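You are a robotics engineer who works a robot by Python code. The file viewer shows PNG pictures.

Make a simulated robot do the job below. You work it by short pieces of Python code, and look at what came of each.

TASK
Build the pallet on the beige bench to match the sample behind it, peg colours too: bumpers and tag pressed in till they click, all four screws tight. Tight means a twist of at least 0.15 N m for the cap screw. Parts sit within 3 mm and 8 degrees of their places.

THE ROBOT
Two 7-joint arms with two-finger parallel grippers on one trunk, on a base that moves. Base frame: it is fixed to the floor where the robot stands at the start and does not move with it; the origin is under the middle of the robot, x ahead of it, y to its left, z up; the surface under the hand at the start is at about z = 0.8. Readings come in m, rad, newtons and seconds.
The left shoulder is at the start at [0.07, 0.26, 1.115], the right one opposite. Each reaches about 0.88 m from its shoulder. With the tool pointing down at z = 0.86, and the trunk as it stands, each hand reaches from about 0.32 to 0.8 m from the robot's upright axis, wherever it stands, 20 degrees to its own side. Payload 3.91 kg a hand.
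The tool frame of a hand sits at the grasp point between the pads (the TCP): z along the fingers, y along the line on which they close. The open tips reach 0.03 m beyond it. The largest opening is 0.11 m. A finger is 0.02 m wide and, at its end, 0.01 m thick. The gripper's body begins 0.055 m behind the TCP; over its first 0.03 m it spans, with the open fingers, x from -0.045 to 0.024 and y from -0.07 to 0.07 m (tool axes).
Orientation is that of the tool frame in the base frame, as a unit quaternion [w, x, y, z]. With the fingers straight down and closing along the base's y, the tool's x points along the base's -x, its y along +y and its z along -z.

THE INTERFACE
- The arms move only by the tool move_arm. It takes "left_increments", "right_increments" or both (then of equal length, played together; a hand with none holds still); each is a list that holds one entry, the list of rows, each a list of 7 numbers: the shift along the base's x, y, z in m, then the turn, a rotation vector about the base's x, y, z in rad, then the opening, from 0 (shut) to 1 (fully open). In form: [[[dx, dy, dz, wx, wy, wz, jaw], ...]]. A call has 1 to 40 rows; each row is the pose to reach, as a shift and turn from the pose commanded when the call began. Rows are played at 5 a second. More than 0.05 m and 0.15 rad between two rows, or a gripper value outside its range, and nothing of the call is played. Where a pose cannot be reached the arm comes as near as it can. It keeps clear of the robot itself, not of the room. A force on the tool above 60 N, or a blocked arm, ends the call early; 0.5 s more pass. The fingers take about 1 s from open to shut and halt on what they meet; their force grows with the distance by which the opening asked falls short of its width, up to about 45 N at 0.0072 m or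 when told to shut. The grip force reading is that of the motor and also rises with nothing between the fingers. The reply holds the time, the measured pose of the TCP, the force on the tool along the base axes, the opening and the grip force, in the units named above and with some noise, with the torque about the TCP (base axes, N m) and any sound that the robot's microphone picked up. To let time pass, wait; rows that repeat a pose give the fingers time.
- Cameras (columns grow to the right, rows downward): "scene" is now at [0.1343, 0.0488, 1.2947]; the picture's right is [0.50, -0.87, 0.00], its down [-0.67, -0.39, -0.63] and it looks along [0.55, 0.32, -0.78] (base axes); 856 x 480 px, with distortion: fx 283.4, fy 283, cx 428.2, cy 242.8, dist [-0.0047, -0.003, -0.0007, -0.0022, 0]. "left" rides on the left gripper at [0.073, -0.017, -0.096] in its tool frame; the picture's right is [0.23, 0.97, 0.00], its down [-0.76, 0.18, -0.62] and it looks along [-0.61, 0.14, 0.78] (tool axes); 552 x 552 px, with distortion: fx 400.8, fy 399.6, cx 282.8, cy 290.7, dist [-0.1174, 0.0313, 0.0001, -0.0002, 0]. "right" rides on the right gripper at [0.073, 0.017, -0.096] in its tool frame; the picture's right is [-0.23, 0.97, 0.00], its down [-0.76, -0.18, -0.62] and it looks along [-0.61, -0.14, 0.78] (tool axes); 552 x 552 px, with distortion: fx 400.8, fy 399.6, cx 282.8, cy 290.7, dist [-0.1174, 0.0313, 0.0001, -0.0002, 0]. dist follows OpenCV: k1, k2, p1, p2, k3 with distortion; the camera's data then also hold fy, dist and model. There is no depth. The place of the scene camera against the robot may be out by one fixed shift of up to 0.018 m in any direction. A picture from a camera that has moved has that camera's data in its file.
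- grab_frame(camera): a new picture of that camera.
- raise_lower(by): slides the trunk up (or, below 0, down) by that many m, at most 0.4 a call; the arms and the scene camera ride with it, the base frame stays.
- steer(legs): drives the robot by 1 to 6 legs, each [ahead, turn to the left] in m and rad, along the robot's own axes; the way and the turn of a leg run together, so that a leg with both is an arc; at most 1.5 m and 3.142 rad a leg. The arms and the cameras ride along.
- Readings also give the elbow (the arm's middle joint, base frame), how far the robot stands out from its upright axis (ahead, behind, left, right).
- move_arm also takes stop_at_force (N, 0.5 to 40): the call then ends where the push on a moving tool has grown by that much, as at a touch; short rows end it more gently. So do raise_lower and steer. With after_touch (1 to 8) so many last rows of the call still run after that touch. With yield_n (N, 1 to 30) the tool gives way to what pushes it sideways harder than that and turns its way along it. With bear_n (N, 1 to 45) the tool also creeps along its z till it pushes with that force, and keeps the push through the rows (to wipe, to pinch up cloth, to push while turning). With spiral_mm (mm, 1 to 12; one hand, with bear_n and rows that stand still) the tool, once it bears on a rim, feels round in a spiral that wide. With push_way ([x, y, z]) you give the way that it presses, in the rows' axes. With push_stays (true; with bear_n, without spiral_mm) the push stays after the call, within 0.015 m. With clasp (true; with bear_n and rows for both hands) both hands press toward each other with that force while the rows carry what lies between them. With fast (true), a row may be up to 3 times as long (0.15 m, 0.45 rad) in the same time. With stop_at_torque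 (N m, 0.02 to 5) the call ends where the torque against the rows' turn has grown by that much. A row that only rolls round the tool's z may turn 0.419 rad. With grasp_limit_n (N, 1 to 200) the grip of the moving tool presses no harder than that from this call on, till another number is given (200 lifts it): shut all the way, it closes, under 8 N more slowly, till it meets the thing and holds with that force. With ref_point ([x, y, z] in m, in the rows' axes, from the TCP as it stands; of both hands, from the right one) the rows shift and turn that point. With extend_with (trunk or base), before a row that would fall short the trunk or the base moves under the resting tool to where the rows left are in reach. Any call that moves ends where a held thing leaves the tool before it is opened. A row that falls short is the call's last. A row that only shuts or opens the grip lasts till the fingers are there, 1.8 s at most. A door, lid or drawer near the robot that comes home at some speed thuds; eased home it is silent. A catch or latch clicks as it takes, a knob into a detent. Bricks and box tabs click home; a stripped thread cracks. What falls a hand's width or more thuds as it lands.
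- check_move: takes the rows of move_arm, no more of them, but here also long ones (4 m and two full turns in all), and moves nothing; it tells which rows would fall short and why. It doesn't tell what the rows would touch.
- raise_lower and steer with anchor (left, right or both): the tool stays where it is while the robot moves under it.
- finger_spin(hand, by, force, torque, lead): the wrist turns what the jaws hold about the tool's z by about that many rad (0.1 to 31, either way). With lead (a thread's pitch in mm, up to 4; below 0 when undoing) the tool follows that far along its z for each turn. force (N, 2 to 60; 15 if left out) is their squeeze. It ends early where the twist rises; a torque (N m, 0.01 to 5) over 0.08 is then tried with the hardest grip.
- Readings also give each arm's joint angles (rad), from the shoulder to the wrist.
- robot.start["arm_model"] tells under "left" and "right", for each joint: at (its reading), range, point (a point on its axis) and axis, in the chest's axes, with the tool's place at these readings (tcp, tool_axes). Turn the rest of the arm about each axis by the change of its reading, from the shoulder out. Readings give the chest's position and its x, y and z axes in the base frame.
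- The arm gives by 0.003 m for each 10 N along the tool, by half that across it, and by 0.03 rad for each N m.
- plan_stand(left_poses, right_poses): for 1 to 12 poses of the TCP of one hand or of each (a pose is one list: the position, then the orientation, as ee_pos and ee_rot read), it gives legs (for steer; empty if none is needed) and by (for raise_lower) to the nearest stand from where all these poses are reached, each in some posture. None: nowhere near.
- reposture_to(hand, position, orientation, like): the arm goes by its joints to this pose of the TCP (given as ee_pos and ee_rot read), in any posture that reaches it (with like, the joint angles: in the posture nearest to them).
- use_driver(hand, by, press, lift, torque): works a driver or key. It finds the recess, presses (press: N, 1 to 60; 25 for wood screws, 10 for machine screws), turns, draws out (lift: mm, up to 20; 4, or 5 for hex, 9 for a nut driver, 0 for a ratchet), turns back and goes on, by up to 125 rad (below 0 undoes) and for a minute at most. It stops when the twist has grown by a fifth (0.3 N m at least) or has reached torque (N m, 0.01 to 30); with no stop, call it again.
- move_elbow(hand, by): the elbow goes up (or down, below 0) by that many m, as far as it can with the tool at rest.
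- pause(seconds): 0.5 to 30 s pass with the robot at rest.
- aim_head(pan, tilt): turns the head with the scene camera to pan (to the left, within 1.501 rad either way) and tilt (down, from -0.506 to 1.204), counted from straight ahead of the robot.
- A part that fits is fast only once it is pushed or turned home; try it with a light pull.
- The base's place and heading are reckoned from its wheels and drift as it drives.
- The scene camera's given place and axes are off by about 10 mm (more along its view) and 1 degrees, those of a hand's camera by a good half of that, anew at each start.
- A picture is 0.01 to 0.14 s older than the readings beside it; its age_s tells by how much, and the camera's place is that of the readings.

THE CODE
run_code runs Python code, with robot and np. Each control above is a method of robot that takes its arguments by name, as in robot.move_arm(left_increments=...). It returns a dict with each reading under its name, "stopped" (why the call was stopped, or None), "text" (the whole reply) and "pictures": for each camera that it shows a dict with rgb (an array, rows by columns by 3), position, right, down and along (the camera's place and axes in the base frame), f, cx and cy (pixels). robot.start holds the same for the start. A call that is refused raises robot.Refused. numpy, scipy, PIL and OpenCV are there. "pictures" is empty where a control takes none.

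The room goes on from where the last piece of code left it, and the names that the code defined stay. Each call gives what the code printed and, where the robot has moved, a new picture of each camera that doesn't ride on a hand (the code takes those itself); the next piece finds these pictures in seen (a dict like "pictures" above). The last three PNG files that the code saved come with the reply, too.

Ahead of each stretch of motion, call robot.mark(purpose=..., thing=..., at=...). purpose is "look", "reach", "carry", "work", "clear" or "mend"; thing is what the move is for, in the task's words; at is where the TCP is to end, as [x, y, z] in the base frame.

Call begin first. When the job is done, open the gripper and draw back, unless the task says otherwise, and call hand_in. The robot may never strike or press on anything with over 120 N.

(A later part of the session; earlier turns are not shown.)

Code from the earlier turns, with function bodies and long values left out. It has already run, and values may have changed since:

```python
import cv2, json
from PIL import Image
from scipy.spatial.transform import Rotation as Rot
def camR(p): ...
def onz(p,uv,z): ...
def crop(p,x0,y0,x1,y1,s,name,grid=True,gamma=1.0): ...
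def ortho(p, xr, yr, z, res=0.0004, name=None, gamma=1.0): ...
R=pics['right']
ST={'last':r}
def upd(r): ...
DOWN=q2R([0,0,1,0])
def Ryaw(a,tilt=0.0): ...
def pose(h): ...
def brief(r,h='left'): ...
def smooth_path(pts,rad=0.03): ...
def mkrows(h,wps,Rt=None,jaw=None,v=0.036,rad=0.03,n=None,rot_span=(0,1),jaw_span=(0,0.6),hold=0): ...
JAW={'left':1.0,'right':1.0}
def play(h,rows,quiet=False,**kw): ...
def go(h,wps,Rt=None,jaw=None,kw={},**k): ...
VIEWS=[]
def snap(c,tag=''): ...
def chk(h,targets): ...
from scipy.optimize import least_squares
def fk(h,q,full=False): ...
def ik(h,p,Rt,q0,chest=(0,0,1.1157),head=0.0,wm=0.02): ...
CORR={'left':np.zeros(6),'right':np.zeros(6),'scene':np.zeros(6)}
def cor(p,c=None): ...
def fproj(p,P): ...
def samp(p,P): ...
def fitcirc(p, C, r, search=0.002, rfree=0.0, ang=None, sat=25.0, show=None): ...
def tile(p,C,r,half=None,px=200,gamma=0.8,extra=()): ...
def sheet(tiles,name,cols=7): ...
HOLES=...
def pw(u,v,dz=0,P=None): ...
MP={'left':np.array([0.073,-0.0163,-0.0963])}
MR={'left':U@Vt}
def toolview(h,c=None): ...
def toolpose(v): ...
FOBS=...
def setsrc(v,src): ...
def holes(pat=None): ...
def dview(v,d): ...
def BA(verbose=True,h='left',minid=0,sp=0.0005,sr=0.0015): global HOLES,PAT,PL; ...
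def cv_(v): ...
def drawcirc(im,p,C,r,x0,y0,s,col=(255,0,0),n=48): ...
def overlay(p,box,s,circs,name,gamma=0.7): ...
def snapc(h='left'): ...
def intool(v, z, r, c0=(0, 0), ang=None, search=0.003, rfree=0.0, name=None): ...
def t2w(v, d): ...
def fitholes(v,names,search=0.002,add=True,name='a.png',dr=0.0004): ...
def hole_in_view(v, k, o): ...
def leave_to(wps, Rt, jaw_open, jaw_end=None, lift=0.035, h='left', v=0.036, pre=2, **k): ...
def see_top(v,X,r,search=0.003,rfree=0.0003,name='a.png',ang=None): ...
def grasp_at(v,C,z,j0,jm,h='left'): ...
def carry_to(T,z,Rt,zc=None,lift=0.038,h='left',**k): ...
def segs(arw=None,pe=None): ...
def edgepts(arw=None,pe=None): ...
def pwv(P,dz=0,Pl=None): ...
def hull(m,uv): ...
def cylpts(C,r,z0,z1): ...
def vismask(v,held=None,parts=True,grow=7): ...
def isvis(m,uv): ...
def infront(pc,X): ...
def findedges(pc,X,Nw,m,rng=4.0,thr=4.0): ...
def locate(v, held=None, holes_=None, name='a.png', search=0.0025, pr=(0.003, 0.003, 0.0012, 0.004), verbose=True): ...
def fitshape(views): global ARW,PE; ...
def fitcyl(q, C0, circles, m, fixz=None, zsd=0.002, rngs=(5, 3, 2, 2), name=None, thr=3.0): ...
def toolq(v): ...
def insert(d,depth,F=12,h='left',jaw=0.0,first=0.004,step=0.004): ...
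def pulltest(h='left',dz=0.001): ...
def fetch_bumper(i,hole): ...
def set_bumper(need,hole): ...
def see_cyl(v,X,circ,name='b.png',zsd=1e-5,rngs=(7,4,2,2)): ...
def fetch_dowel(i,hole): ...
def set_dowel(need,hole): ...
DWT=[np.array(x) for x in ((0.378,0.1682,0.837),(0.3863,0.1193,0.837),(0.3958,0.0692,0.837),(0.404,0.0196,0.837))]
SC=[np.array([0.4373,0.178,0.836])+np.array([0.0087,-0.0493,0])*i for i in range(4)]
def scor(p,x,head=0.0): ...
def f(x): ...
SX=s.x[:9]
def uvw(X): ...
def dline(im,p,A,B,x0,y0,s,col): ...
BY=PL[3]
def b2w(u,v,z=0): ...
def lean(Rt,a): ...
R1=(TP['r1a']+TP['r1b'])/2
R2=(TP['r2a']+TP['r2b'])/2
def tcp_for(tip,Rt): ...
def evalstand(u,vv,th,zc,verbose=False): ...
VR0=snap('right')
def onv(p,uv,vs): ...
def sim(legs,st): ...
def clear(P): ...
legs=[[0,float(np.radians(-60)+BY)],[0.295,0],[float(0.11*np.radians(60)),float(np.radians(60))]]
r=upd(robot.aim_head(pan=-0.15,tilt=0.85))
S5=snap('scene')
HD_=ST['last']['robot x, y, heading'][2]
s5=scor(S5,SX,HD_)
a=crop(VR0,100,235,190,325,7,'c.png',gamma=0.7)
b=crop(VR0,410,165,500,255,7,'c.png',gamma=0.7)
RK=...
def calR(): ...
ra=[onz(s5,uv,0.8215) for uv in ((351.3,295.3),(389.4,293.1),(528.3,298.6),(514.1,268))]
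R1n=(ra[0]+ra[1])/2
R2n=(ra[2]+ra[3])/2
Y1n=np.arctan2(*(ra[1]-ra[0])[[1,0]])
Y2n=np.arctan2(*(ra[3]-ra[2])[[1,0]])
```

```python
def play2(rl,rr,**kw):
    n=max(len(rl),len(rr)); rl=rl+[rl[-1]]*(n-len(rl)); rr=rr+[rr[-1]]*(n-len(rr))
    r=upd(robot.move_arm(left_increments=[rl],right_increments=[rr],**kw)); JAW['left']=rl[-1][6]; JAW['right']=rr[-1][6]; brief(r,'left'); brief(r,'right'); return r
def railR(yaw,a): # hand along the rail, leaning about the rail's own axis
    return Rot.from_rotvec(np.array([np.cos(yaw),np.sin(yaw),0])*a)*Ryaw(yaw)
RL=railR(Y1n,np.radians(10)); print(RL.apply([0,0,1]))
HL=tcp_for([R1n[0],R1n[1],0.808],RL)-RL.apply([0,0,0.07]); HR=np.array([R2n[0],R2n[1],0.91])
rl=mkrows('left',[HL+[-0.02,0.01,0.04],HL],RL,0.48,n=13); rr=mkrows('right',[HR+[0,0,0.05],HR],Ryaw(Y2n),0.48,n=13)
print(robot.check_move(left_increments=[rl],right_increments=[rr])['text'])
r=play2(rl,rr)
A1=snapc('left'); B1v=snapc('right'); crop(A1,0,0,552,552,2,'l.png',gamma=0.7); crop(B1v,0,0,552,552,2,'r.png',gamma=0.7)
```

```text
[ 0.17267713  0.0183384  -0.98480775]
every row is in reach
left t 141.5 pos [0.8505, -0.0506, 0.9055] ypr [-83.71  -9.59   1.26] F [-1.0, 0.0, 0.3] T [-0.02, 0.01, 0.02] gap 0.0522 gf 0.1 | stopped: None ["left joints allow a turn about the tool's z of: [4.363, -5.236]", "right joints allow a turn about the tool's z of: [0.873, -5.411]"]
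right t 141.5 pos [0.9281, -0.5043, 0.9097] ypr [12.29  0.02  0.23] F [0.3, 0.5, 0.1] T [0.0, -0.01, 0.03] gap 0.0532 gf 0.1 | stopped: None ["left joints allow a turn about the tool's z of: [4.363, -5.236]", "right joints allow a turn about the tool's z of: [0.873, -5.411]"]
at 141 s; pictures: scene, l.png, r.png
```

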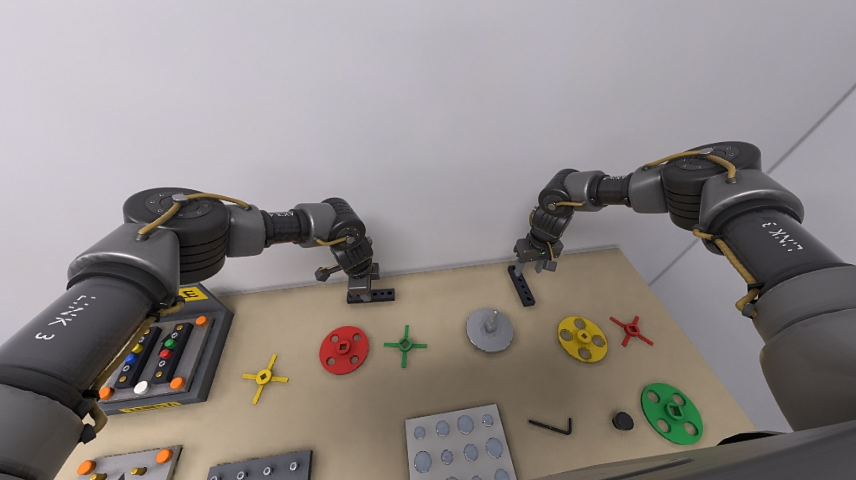

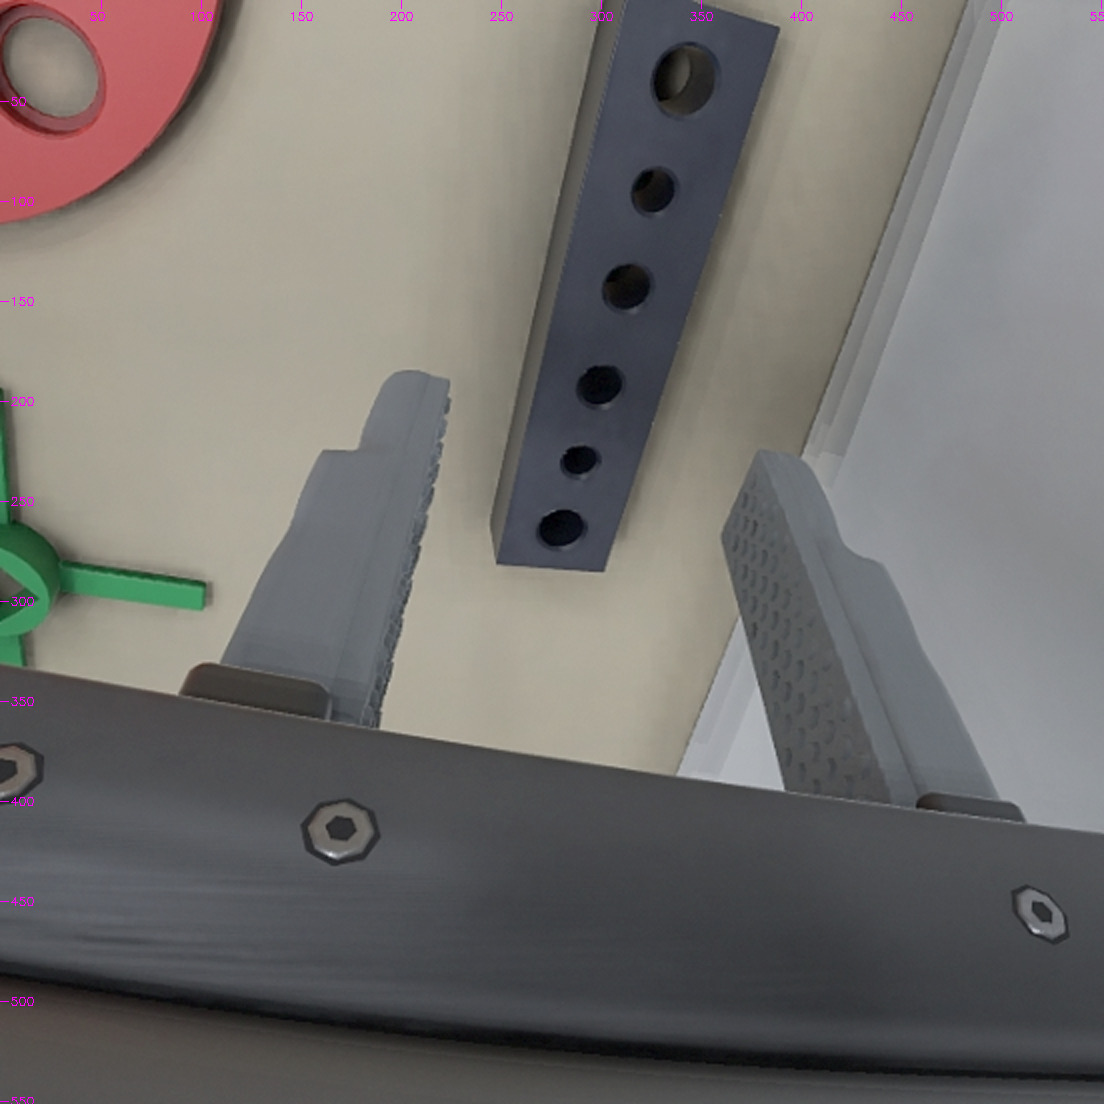

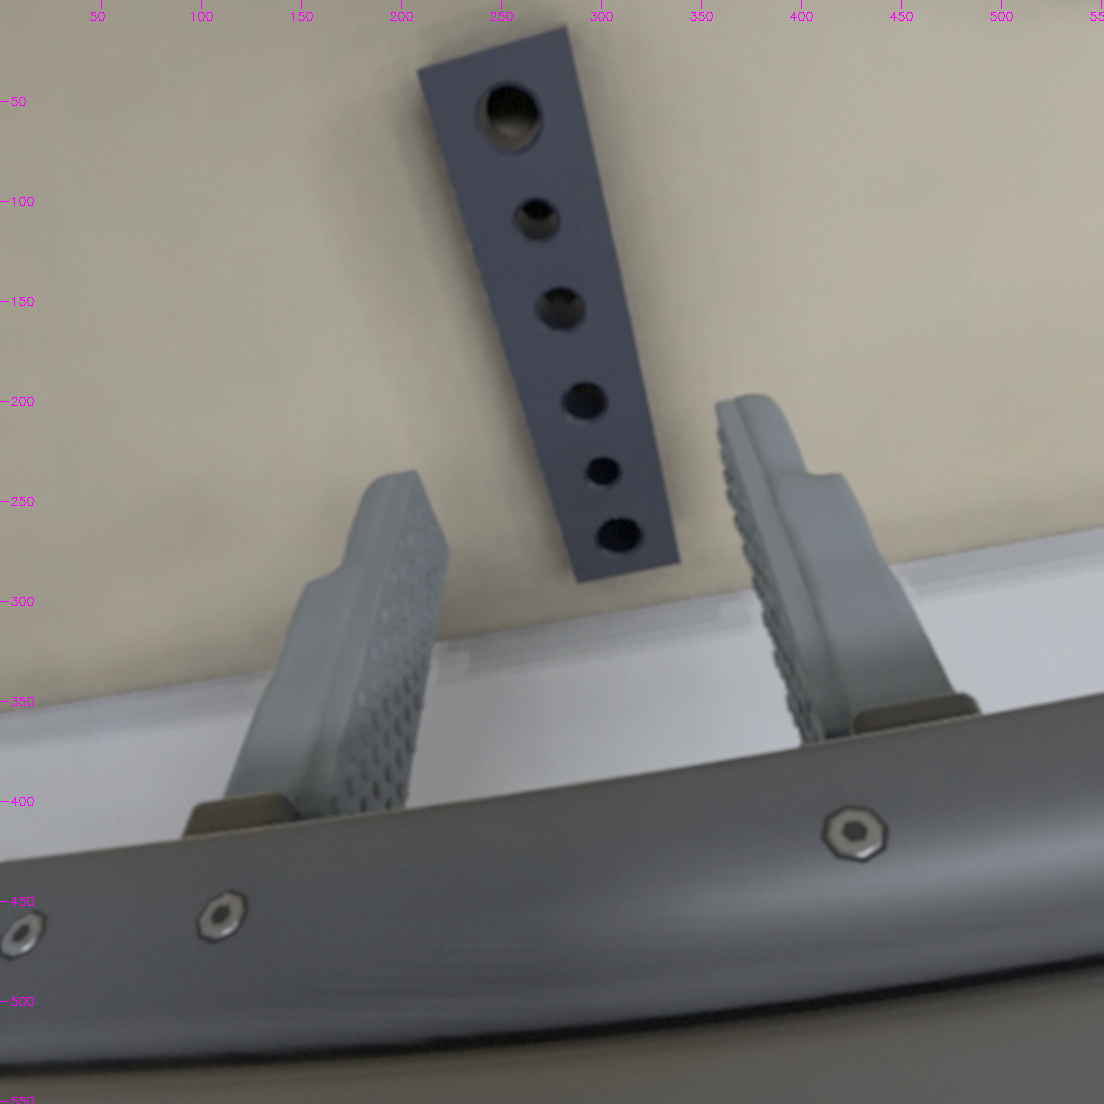

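```python
ortho(cor(A1),(0.82,0.93),(-0.14,0.04),0.8215,0.00015,'a.png',gamma=0.6)
ortho(cor(B1v),(0.84,1.02),(-0.56,-0.45),0.8215,0.00015,'b.png',gamma=0.6)
print('edge L',[uvw(onz(cor(A1),uv,0.802)) for uv in ((481,3),(401,228),(338,386))],'edge R',[uvw(onz(cor(B1v),uv,0.802)) for uv in ((5,354.5),(300,308),(545,274))])
```

```text
edge L [array([ 0.918, -0.118,  0.802]), array([ 0.921, -0.237,  0.802]), array([ 0.922, -0.392,  0.802])] edge R [array([ 0.926, -0.908,  0.802]), array([ 0.926, -0.67 ,  0.802]), array([ 0.931, -0.505,  0.802])]
at 141 s; pictures: a.png, b.png
```

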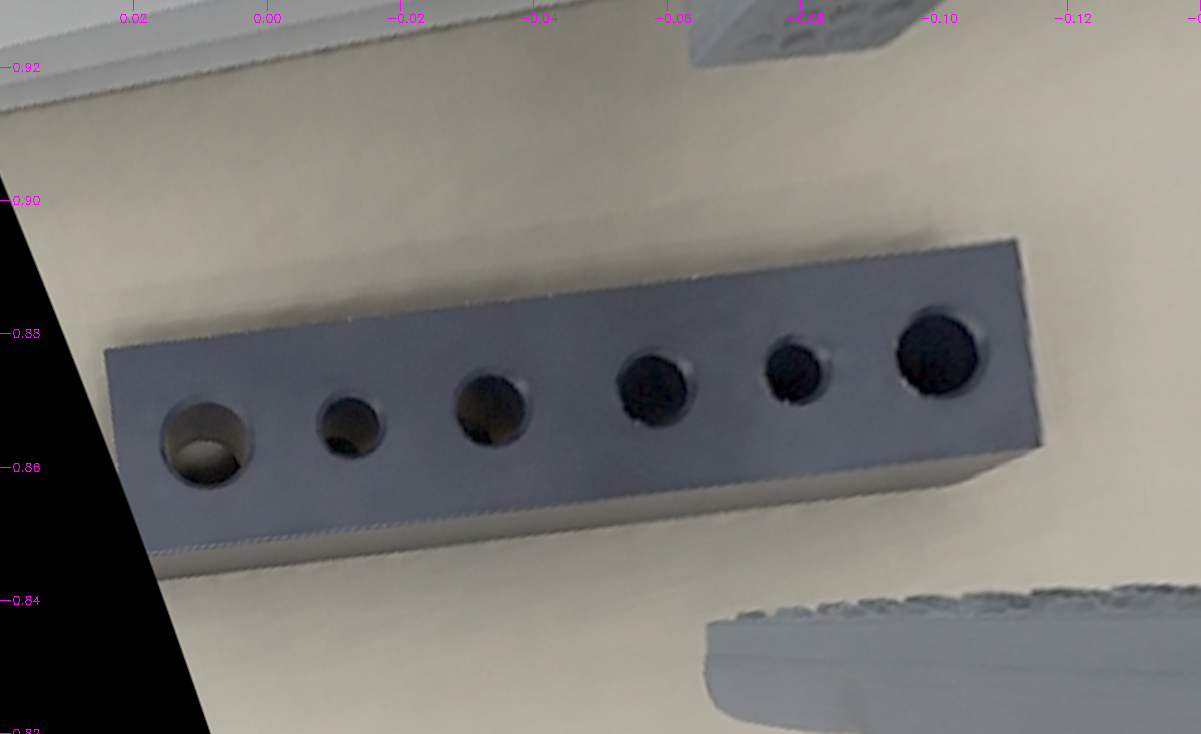

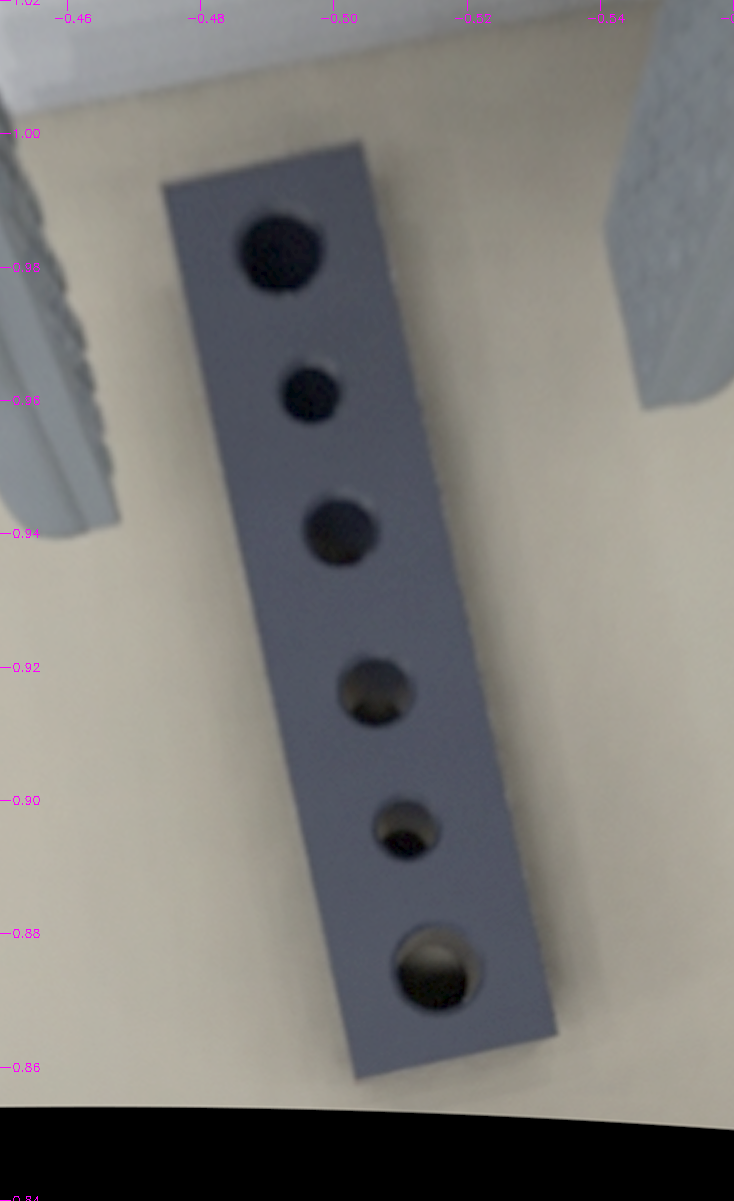

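```python
RH=[(-.0558,.0071),(-.0339,.0052),(-.0124,.006),(.0124,.006),(.0339,.0052),(.0558,.0071)]; RE=np.array([0.0693,0.0157])
def rw(P,x):  # rail-top points -> frame; x=(x,y,z,yaw,pitch,roll)
    P=np.atleast_2d(P); return Rot.from_euler('ZYX',x[3:6]).apply(np.c_[P,np.zeros(len(P))] if P.shape[1]==2 else P)+x[:3]
def fitrail(q,x0,m,pr=(0.005,0.005,0.003,0.05,0.002,0.002),name=None,shape=False,hs=0.002,verbose=True):
    global RE
    x0=np.array(x0,float); x=x0.copy(); E0=RE.copy()
    def pts(E):
        P=[(t*E[0],s*E[1]) for s in(-1,1) for t in np.linspace(-.96,.96,40)]+[(s*E[0],t*E[1]) for s in(-1,1) for t in np.linspace(-.85,.85,12)]
        N=[(0,s,0) for s in(-1,1) for t in range(40)]+[(s,0,0) for s in(-1,1) for t in range(12)]
        return np.array(P),np.array(N,float)
    ho=[]
    for a,rr in RH:
        C0=rw([(a,0)],x)[0]
        if infront(q,C0) and isvis(m,fproj(q,cylpts(C0,rr,C0[2],C0[2]))).mean()>0.9:
            C,rf,s=fitcirc(q,C0,rr,search=hs,sat=6.); ho.append((a,fproj(q,C)))
    for rng in (None,6,3,2):
        P,N=pts(E0)
        if rng is None: ok=np.zeros(len(P),bool); E=np.zeros((len(P),2)); n=E
        else: ok,E,n=findedges(q,rw(P,x),Rot.from_euler('Z',x[3]).apply(N),m,rng,3.0)
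        def f(y):
            Pn=pts(y[6:8])[0]
            r1=((fproj(q,rw(Pn,y[:6])[ok])-E[ok])*n[ok]).sum(1)
            r2=[(fproj(q,rw([(a,0)],y[:6])[0])-uv)/0.4 for a,uv in ho]
            return np.r_[r1,np.ravel(r2),(y[:6]-x0)/pr,(y[6:8]-RE)/(0.002 if shape else 1e-5)]
        s=least_squares(f,np.r_[x,E0],loss='soft_l1',f_scale=0.7,x_scale=1e-3); x=s.x[:6]; E0=s.x[6:8]
    sd=np.sqrt(np.diag(np.linalg.inv(s.jac.T@s.jac)))
    if verbose: print('rail',np.round(x[:3],4),np.round(np.degrees(x[3:]),2),'sd',np.round(sd[:3]*1e3,2),np.round(np.degrees(sd[3:6]),2),'size',np.round(E0,4),'edges',ok.sum(),[(a,np.round(fproj(q,rw([(a,0)],x)[0])-uv,1).tolist()) for a,uv in ho])
    if name:
        im=crop(q,0,0,552,420,2,name,gamma=0.6)
        for u,w in fproj(q,rw(P,x)[ok]): cv2.circle(im,(int(round((u+.5)*2)),int(round((w+.5)*2))),1,(255,0,0),-1)
        for a,rr in RH: drawcirc(im,q,rw([(a,0)],x)[0],rr,0,0,2,(0,255,0),16)
        Image.fromarray(im).save(name)
    return x,E0
xa,Ea=fitrail(cor(A1),[0.8705,-0.046,0.8213,np.radians(-83),0,0],vismask(A1,parts=False),name='a.png',shape=True)
xb,Eb=fitrail(cor(B1v),[0.9287,-0.5037,0.8213,np.radians(12.3),0,0],vismask(B1v,parts=False),name='b.png',shape=True)
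```

```text
rail [ 0.8707 -0.0464  0.8208] [-8.32e+01  3.00e-02 -0.00e+00] sd [0.16 0.13 0.44] [0.09 0.12 0.11] size [0.0695 0.0158] edges 96 [(-0.0558, [0.2, 0.0]), (-0.0339, [-0.1, -0.3]), (-0.0124, [-0.1, -0.2]), (0.0124, [-0.4, -0.2]), (0.0339, [-0.2, -0.1]), (0.0558, [-0.2, -0.2])]
rail [ 0.9294 -0.5038  0.8193] [12.39 -0.02 -0.  ] sd [0.36 0.06 0.91] [0.08 0.12 0.11] size [0.0696 0.0158] edges 104 [(-0.0558, [0.1, -0.4]), (-0.0339, [-0.3, 0.3]), (-0.0124, [-0.4, 0.5]), (0.0124, [-0.6, 0.4]), (0.0339, [-0.8, 0.4]), (0.0558, [0.1, -0.8])]
at 141 s; pictures: a.png, b.png
```

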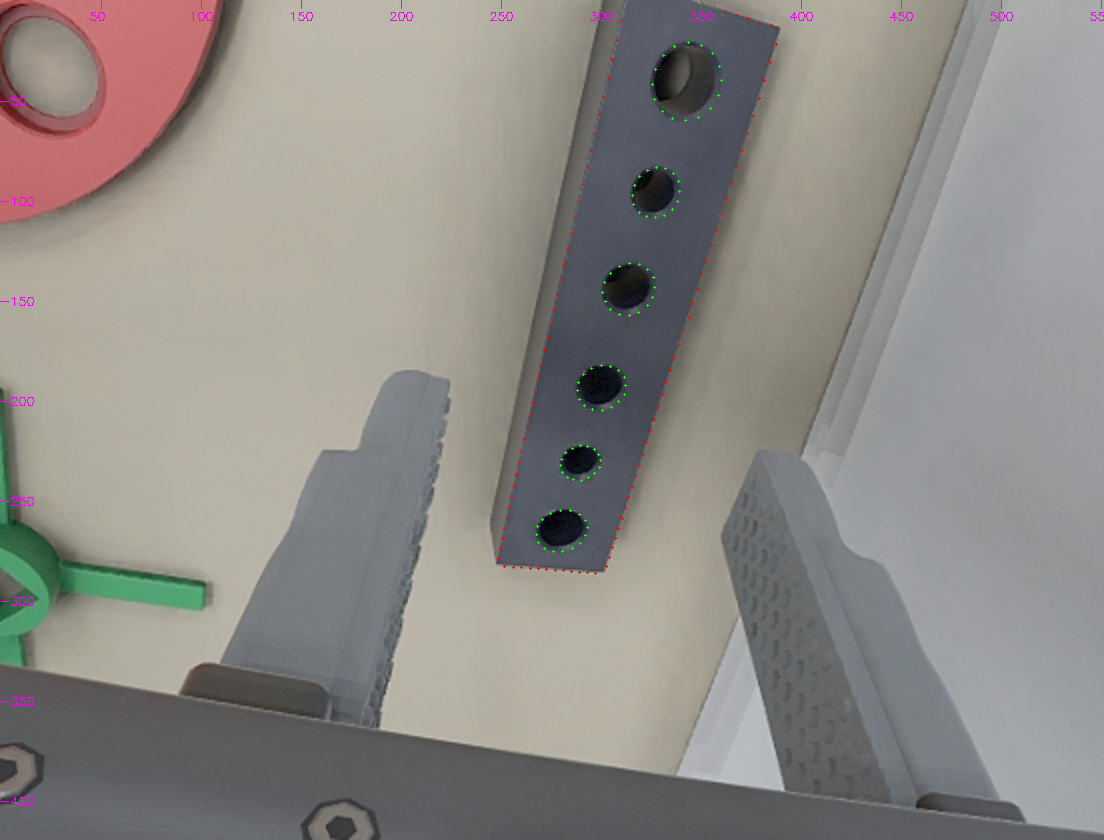

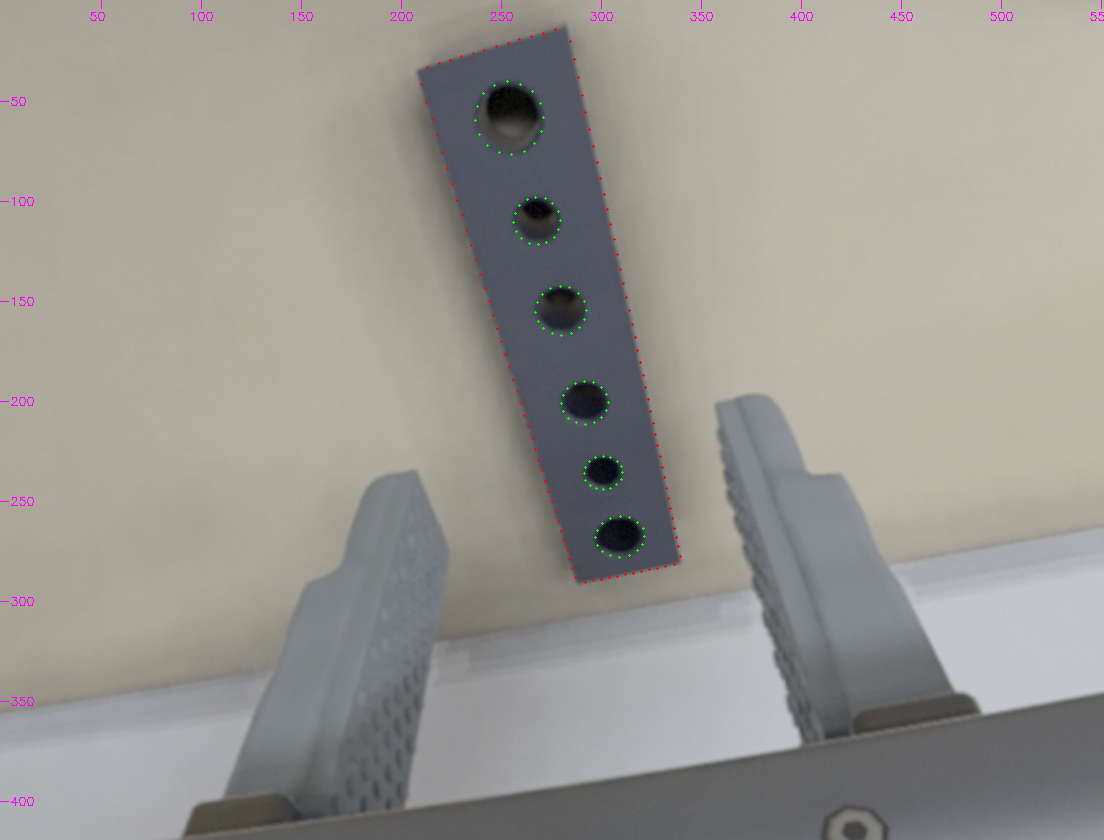

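```python
RE=np.array([0.0695,0.0158])
nL=np.array([-np.sin(xa[3]),np.cos(xa[3]),0]); print(nL)
GL=np.array([xa[0],xa[1],0.8375])-nL*0.014; GR=np.array([xb[0]-0.0003,xb[1],0.837])
rl=mkrows('left',[GL+[0,0,0.03],GL],Ryaw(xa[3]),0.63,n=9,rot_span=(0,0.55),jaw_span=(0,0.4),rad=0.012); rr=mkrows('right',[GR+[0,0,0.04],GR],Ryaw(xb[3]),0.46,n=9,rad=0.012)
r=play2(rl,rr,stop_at_force=6)
A2=snapc('left'); B2=snapc('right')
xa2,_=fitrail(cor(A2),xa,vismask(A2,parts=False),name='a.png'); xb2,_=fitrail(cor(B2),xb,vismask(B2,parts=False),name='b.png')
for v_,x_ in ((A2,xa2),(B2,xb2)): print(np.round(v_['Rt'].inv().apply(x_[:3]-v_['tcp'])*1e3,2))
```

```text
[0.99297216 0.11834816 0.        ]
left t 144.8 pos [0.8571, -0.0489, 0.8507] ypr [-8.351e+01 -1.600e-01  1.000e-02] F [0.2, -0.2, 1.6] T [0.02, 0.03, -0.03] gap 0.0695 gf 0.7 | stopped: stopped in row 8 (left hand): the force on the tool changed by as much as was asked; the commanded pose now lies on the row's line, as far along as the tool got ["left joints allow a turn about the tool's z of: [4.189, -4.887]", "right joints allow a turn about the tool's z of: [5.76, -5.411]", "stopped in row 8 (left hand): the force on the tool changed by as much as was asked; the commanded pose now lies on the row's line, as far along as the tool got"]
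right t 144.8 pos [0.927, -0.505, 0.8508] ypr [12.29  0.04  0.34] F [-0.4, 0.2, 0.1] T [0.01, 0.0, -0.01] gap 0.0512 gf 0.0 | stopped: stopped in row 8 (left hand): the force on the tool changed by as much as was asked; the commanded pose now lies on the row's line, as far along as the tool got ["left joints allow a turn about the tool's z of: [4.189, -4.887]", "right joints allow a turn about the tool's z of: [5.76, -5.411]", "stopped in row 8 (left hand): the force on the tool changed by as much as was asked; the commanded pose now lies on the row's line, as far along as the tool got"]
rail [ 0.8719 -0.048   0.8163] [-8.298e+01 -2.000e-02 -1.000e-02] sd [0.34 0.37 0.68] [0.24 0.14 0.11] size [0.0695 0.0158] edges 3 [(-0.0558, [0.1, -1.1]), (-0.0339, [-0.2, 8.3]), (-0.0124, [-2.6, 0.1]), (0.0124, [1.7, 0.1]), (0.0339, [0.4, 0.0]), (0.0558, [-2.8, -5.6])]
rail [ 0.9278 -0.5044  0.8208] [ 1.232e+01 -2.000e-02  1.000e-02] sd [0.08 0.04 0.2 ] [0.06 0.1  0.12] size [0.0695 0.0158] edges 104 [(-0.0558, [0.9, 1.2]), (-0.0339, [-1.1, 1.2]), (-0.0124, [0.2, -0.8]), (0.0124, [-0.1, -0.7]), (0.0339, [0.0, -0.7]), (0.0558, [-0.6, -0.4])]
[-0.77 14.71 34.47]
[-0.91  0.23 29.98]
at 145 s; pictures: scene, a.png, b.png
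```

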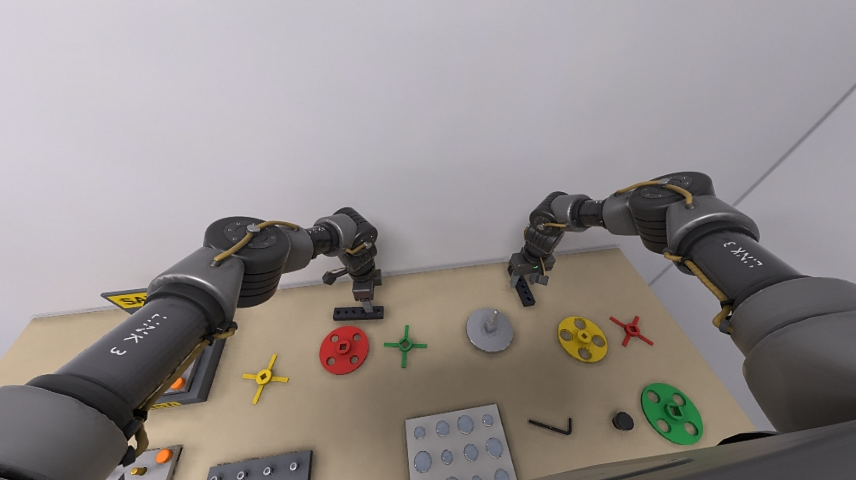

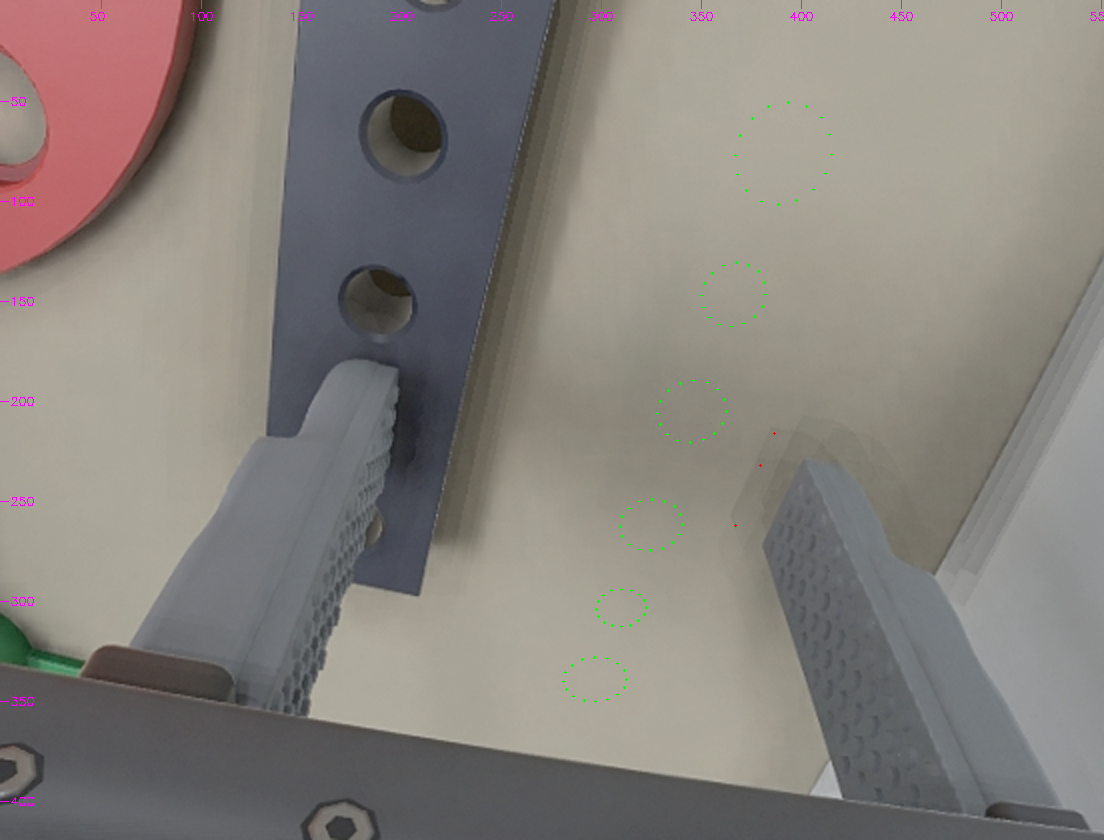

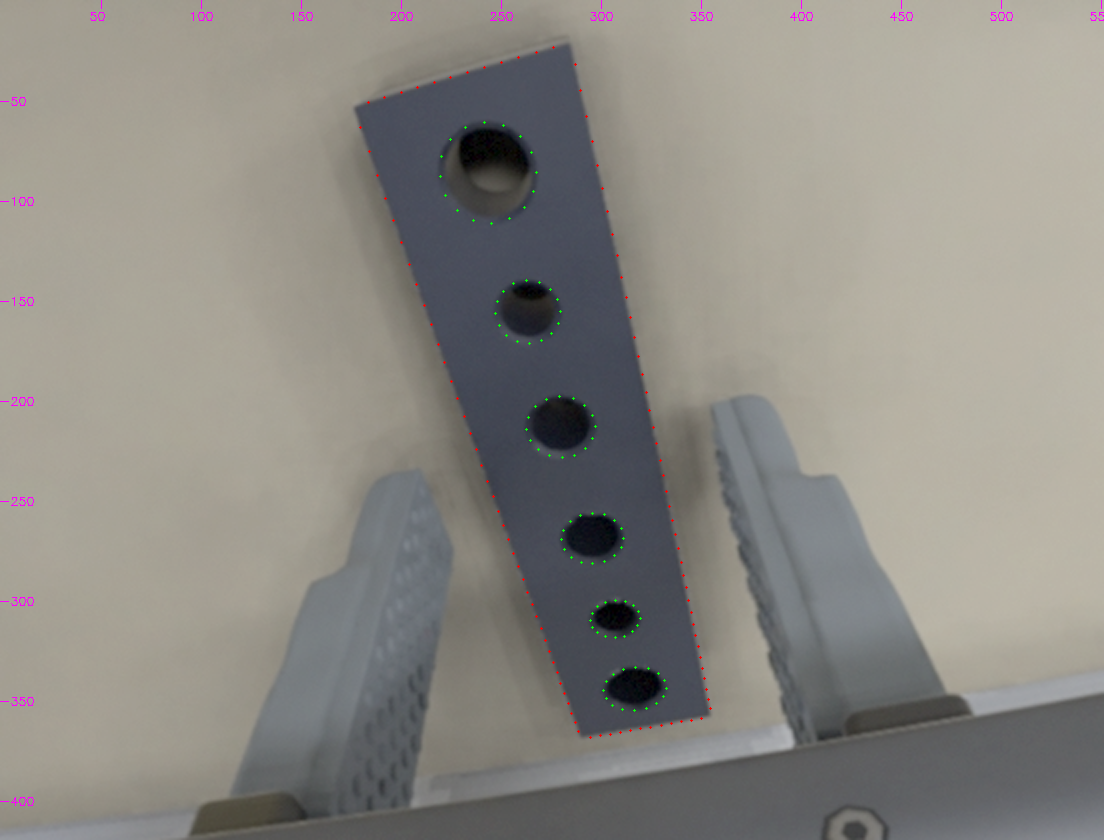

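```python
pa=cor(A2); a=onz(pa,(201,66.5),0.8205); b=onz(pa,(188,150.5),0.8205); print(a,b,np.linalg.norm(a-b))
ortho(pa,(0.74,0.93),(-0.12,0.06),0.8205,0.0002,'b.png',gamma=0.7)
S6=snap('scene'); s6=scor(S6,SX,HD_); ortho(s6,(0.62,0.95),(-0.2,0.15),0.8205,0.0004,'c.png',gamma=0.7)
```

```text
[ 0.81272984 -0.00841645  0.8205    ] [ 0.81475243 -0.03343615  0.8205    ] 0.025101316037034697
at 145 s; pictures: b.png, c.png
```

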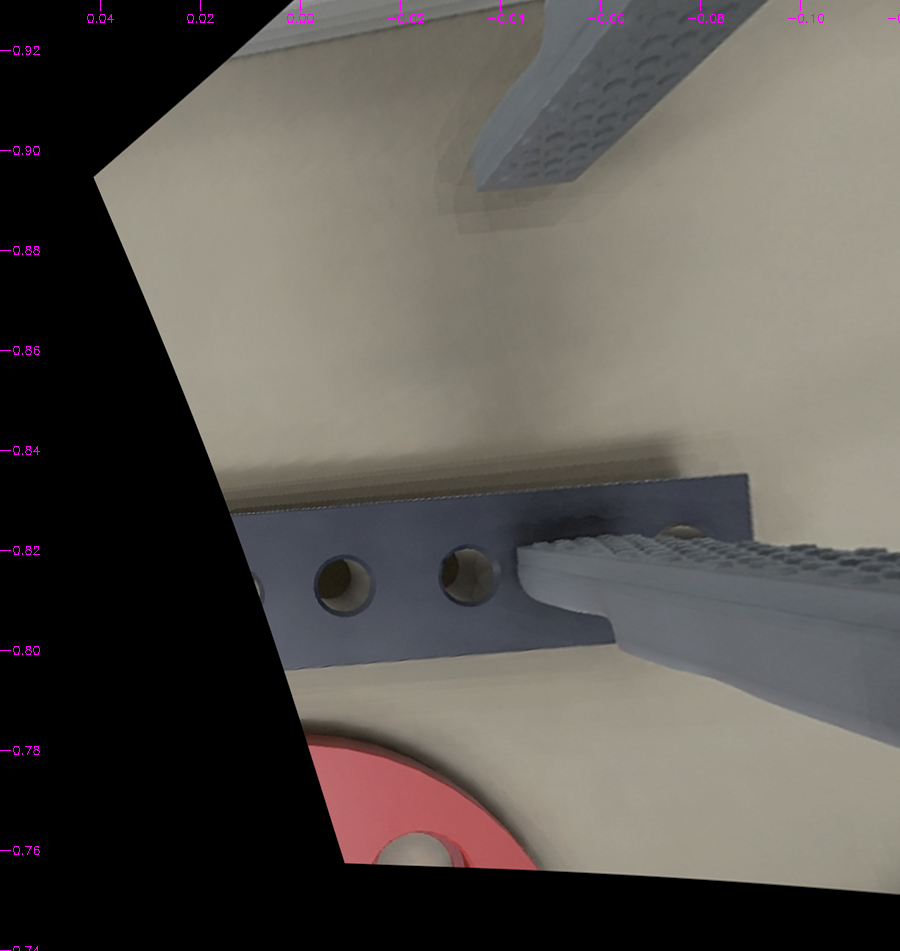

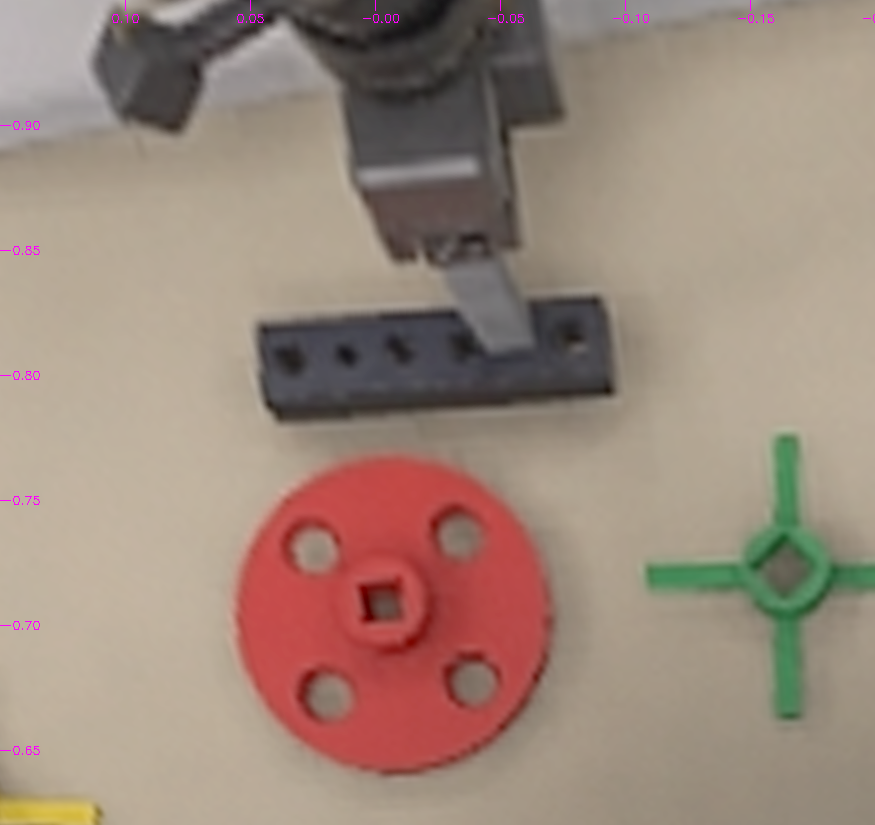

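```python
xa2,_=fitrail(pa,[0.8137,-0.0209,0.8205,np.radians(-85.4),0,0],vismask(A2,parts=False),name='a.png')
GL=np.array([xa2[0]+0.0005,xa2[1],0.8375]); GR=np.array([xb2[0],xb2[1],0.8372])
robot.mark(purpose='mend',thing='rails',at=[float(x) for x in GL])
p0,_=pose('left')
rl=mkrows('left',[p0+[0,0,0.014],GL+[0,0,0.027],GL+[0,0,0.02]],Ryaw(xa2[3]),0.41,n=6,rad=0.008,jaw_span=(0.15,0.8))
r=play('left',rl)
A3=snapc('left'); xa3,_=fitrail(cor(A3),xa2,vismask(A3,parts=False),name='a.png'); d=A3['Rt'].inv().apply(xa3[:3]-A3['tcp']); print(np.round(d*1e3,2))
B3=snapc('right'); xb3,_=fitrail(cor(B3),xb2,vismask(B3,parts=False),name='b.png')
assert abs(d[1])<0.003 and abs(d[0])<0.004 and np.linalg.norm(xb3[:2]-xb2[:2])<0.001
robot.mark(purpose='reach',thing='rails',at=[float(x) for x in GL])
def downrows(v,x,h,j0):
    d=np.array([x[0],x[1],x[2]+0.0168])-v['tcp']; dy=x[3]-(v['Rt']*DOWN.inv()).as_euler('zyx')[0]
    return [[float(d[0]*a),float(d[1]*a),float(d[2]*b),0,0,float(dy*a),j0] for a,b in ((0.8,0.25),(1,0.6),(1,0.9),(1,1))]
r=play2(downrows(A3,xa3,'left',0.41),downrows(B3,xb3,'right',0.46),stop_at_force=6)
```

```text
rail [ 0.8141 -0.0207  0.8219] [-8.551e+01  6.000e-02 -1.000e-02] sd [0.07 0.15 0.35] [0.12 0.15 0.11] size [0.0695 0.0158] edges 50 [(-0.0124, [2.3, 0.1]), (0.0124, [1.6, -0.3])]
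left t 146.6 pos [0.8139, -0.0195, 0.8564] ypr [-8.538e+01 -2.500e-01 -7.000e-02] F [0.3, 0.8, 0.5] T [0.03, 0.02, 0.03] gap 0.045 gf 0.0 | stopped: None ["left joints allow a turn about the tool's z of: [4.189, -5.411]"]
rail [ 0.8135 -0.0204  0.8204] [-8.535e+01  9.000e-02 -1.000e-02] sd [0.05 0.08 0.16] [0.05 0.11 0.11] size [0.0695 0.0158] edges 100 [(-0.0558, [-0.0, -0.4]), (-0.0339, [-0.2, -0.3]), (-0.0124, [-0.1, 0.1]), (0.0124, [-0.2, 0.0]), (0.0339, [-0.1, -0.1]), (0.0558, [0.0, -0.1])]
[-0.83 -0.63 36.03]
rail [ 0.9282 -0.5044  0.8208] [12.32  0.02  0.03] sd [0.08 0.04 0.2 ] [0.06 0.11 0.12] size [0.0695 0.0158] edges 104 [(-0.0558, [0.1, -0.2]), (-0.0339, [-0.1, -0.3]), (-0.0124, [0.2, -0.4]), (0.0124, [0.1, -0.8]), (0.0339, [0.1, -0.3]), (0.0558, [-0.1, -0.4])]
left t 148.0 pos [0.814, -0.0203, 0.8383] ypr [-8.538e+01 -2.500e-01 -7.000e-02] F [-0.4, -0.2, 0.1] T [-0.03, -0.03, 0.01] gap 0.045 gf 0.0 | stopped: None ["left joints allow a turn about the tool's z of: [4.189, -5.236]", "right joints allow a turn about the tool's z of: [5.76, -5.411]"]
right t 148.0 pos [0.9279, -0.5041, 0.8369] ypr [12.29  0.04  0.34] F [-0.1, -0.4, -0.3] T [0.01, 0.04, 0.0] gap 0.0512 gf 0.1 | stopped: None ["left joints allow a turn about the tool's z of: [4.189, -5.236]", "right joints allow a turn about the tool's z of: [5.76, -5.411]"]
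at 148 s; pictures: scene, a.png, b.png
```

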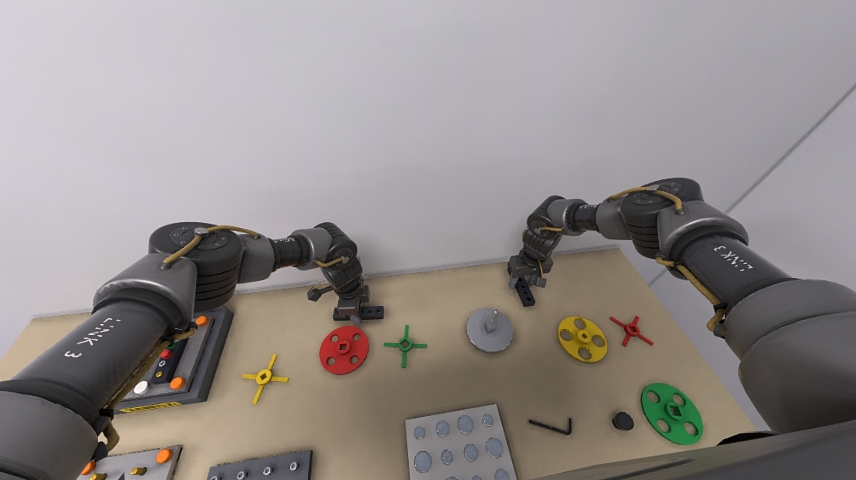

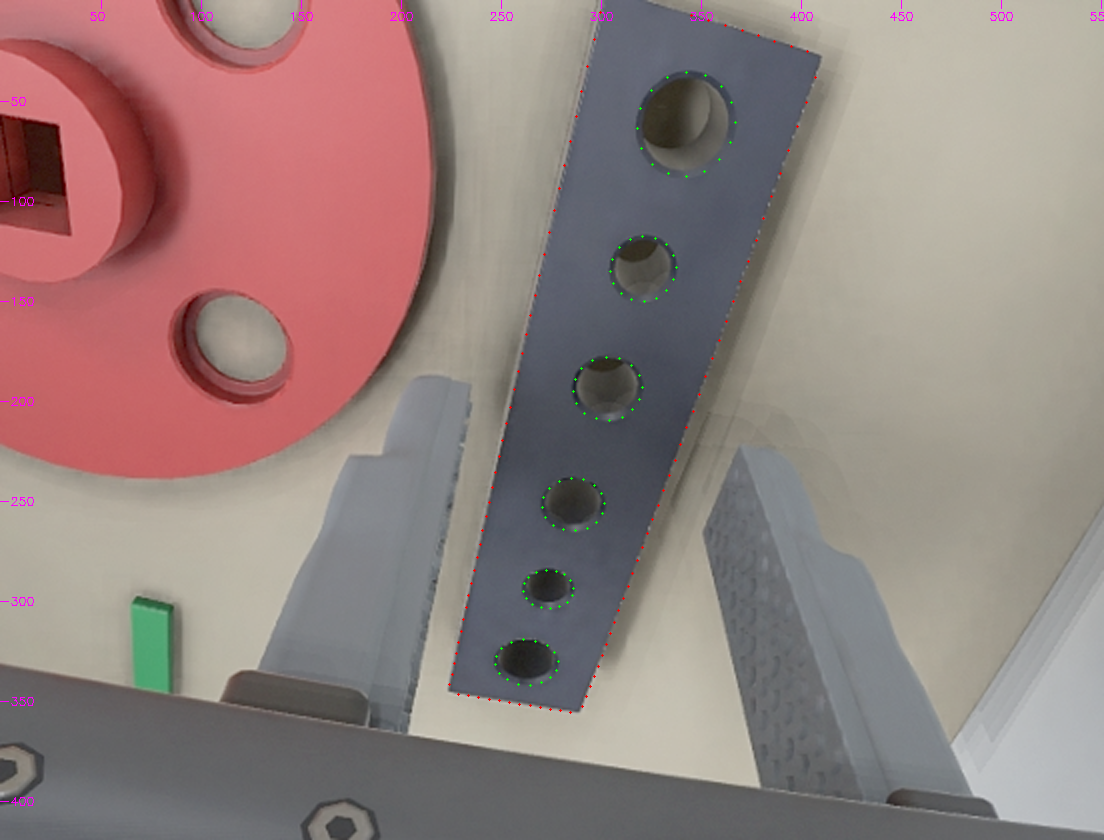

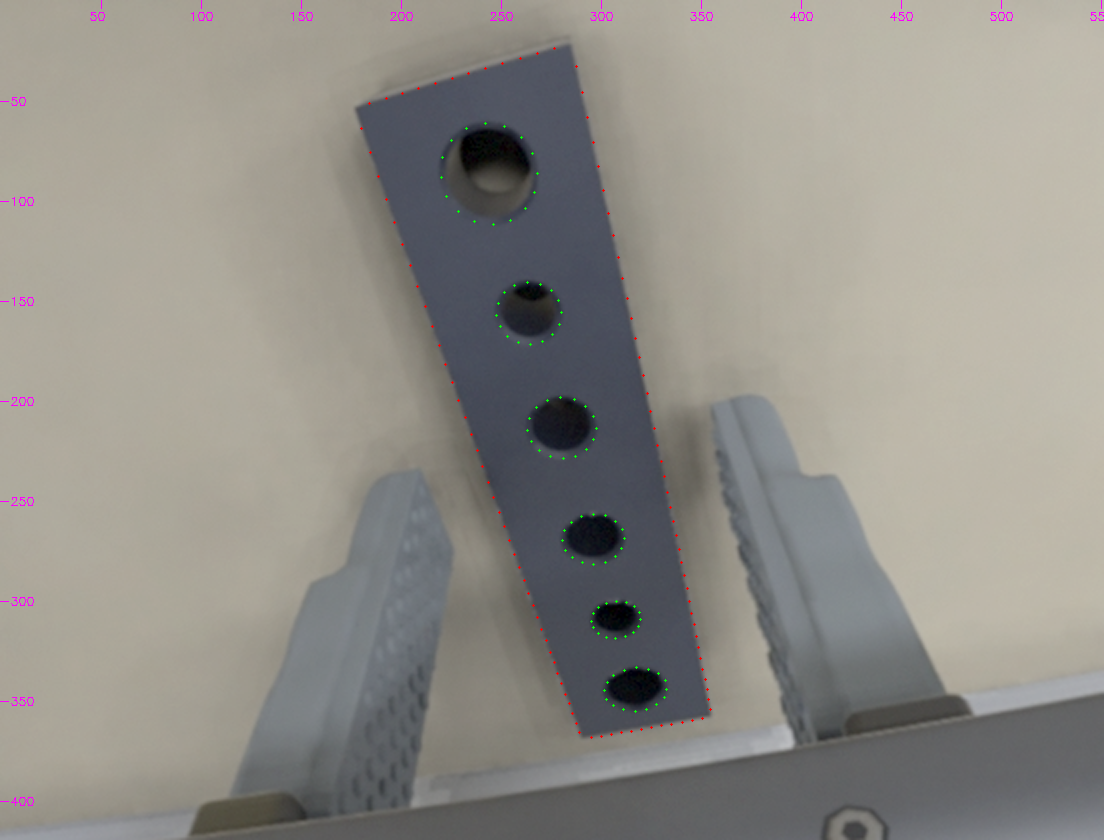

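```python
r=play2([[0,0,0,0,0,0,j] for j in (0.33,0,0)],[[0,0,0,0,0,0,j] for j in (0.36,0,0)])
assert 0.028<r['left_finger_gap']<0.033 and 0.028<r['right_finger_gap']<0.033
A4=snapc('left'); B4=snapc('right')
def inhand(v,name,x0=(0,0,-0.017,0,0,0),pr=(0.005,0.002,0.003,0.03,0.02,0.004)): return fitrail(toolq(v),x0,vismask(v,parts=False),pr=pr,name=name)[0]
hA=inhand(A4,'a.png'); hB=inhand(B4,'b.png')
def body(x,y,z):
    bx,by,bh=ST['last']['robot x, y, heading']; return np.array([bx+x*np.cos(bh)-y*np.sin(bh),by+x*np.sin(bh)+y*np.cos(bh),z])
robot.mark(purpose='carry',thing='rails',at=[float(x) for x in pw(0,0.038,0.037)])
pl_,_=pose('left'); pr_,_=pose('right')
rl=mkrows('left',[pl_+[-0.005,0,0.07],body(0.50,0.22,1.0)],Ryaw(HD_),n=18,rot_span=(0.2,1.0),rad=0.04)
rr=mkrows('right',[pr_+[-0.012,0,0.17],body(0.51,-0.22,1.01)],Ryaw(HD_),n=18,rad=0.06)
print(np.abs(np.diff(np.array(rl),axis=0)).max(0)); print(robot.check_move(left_increments=[rl],right_increments=[rr])['text'])
```

```text
left t 149.2 pos [0.8142, -0.0204, 0.8381] ypr [-8.538e+01 -2.500e-01 -7.000e-02] F [0.3, -0.2, 0.3] T [0.05, 0.0, -0.02] gap 0.032 gf 45.2 | stopped: None ["left joints allow a turn about the tool's z of: [4.189, -5.236]", "right joints allow a turn about the tool's z of: [5.76, -5.411]"]
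right t 149.2 pos [0.928, -0.5041, 0.8368] ypr [ 1.229e+01 -1.000e-02 -1.100e-01] F [-1.8, 0.3, 1.5] T [0.1, -0.22, 0.01] gap 0.0319 gf 45.3 | stopped: None ["left joints allow a turn about the tool's z of: [4.189, -5.236]", "right joints allow a turn about the tool's z of: [5.76, -5.411]"]
rail [-0.0002 -0.0003 -0.0172] [ 0.12  0.44 -0.09] sd [0.07 0.08 0.19] [0.1  0.27 0.27] size [0.0695 0.0158] edges 50 [(-0.0558, [-0.4, -0.3]), (-0.0339, [-0.3, 0.0]), (-0.0124, [0.7, -0.3]), (0.0124, [-0.4, -0.5]), (0.0339, [-0.2, 0.1])]
rail [ 0.0001  0.0001 -0.017 ] [ 0.09 -0.1   0.11] sd [0.07 0.07 0.21] [0.1  0.29 0.3 ] size [0.0695 0.0158] edges 54 [(-0.0558, [-0.3, -0.1]), (-0.0339, [0.4, -0.8]), (-0.0124, [0.0, -0.3]), (0.0124, [0.5, -0.4]), (0.0339, [0.4, 0.0])]
[0.00695443 0.00823244 0.0144476  0.00024831 0.00039593 0.15584792
 0.        ]
every row is in reach
at 149 s; pictures: scene, a.png, b.png
```

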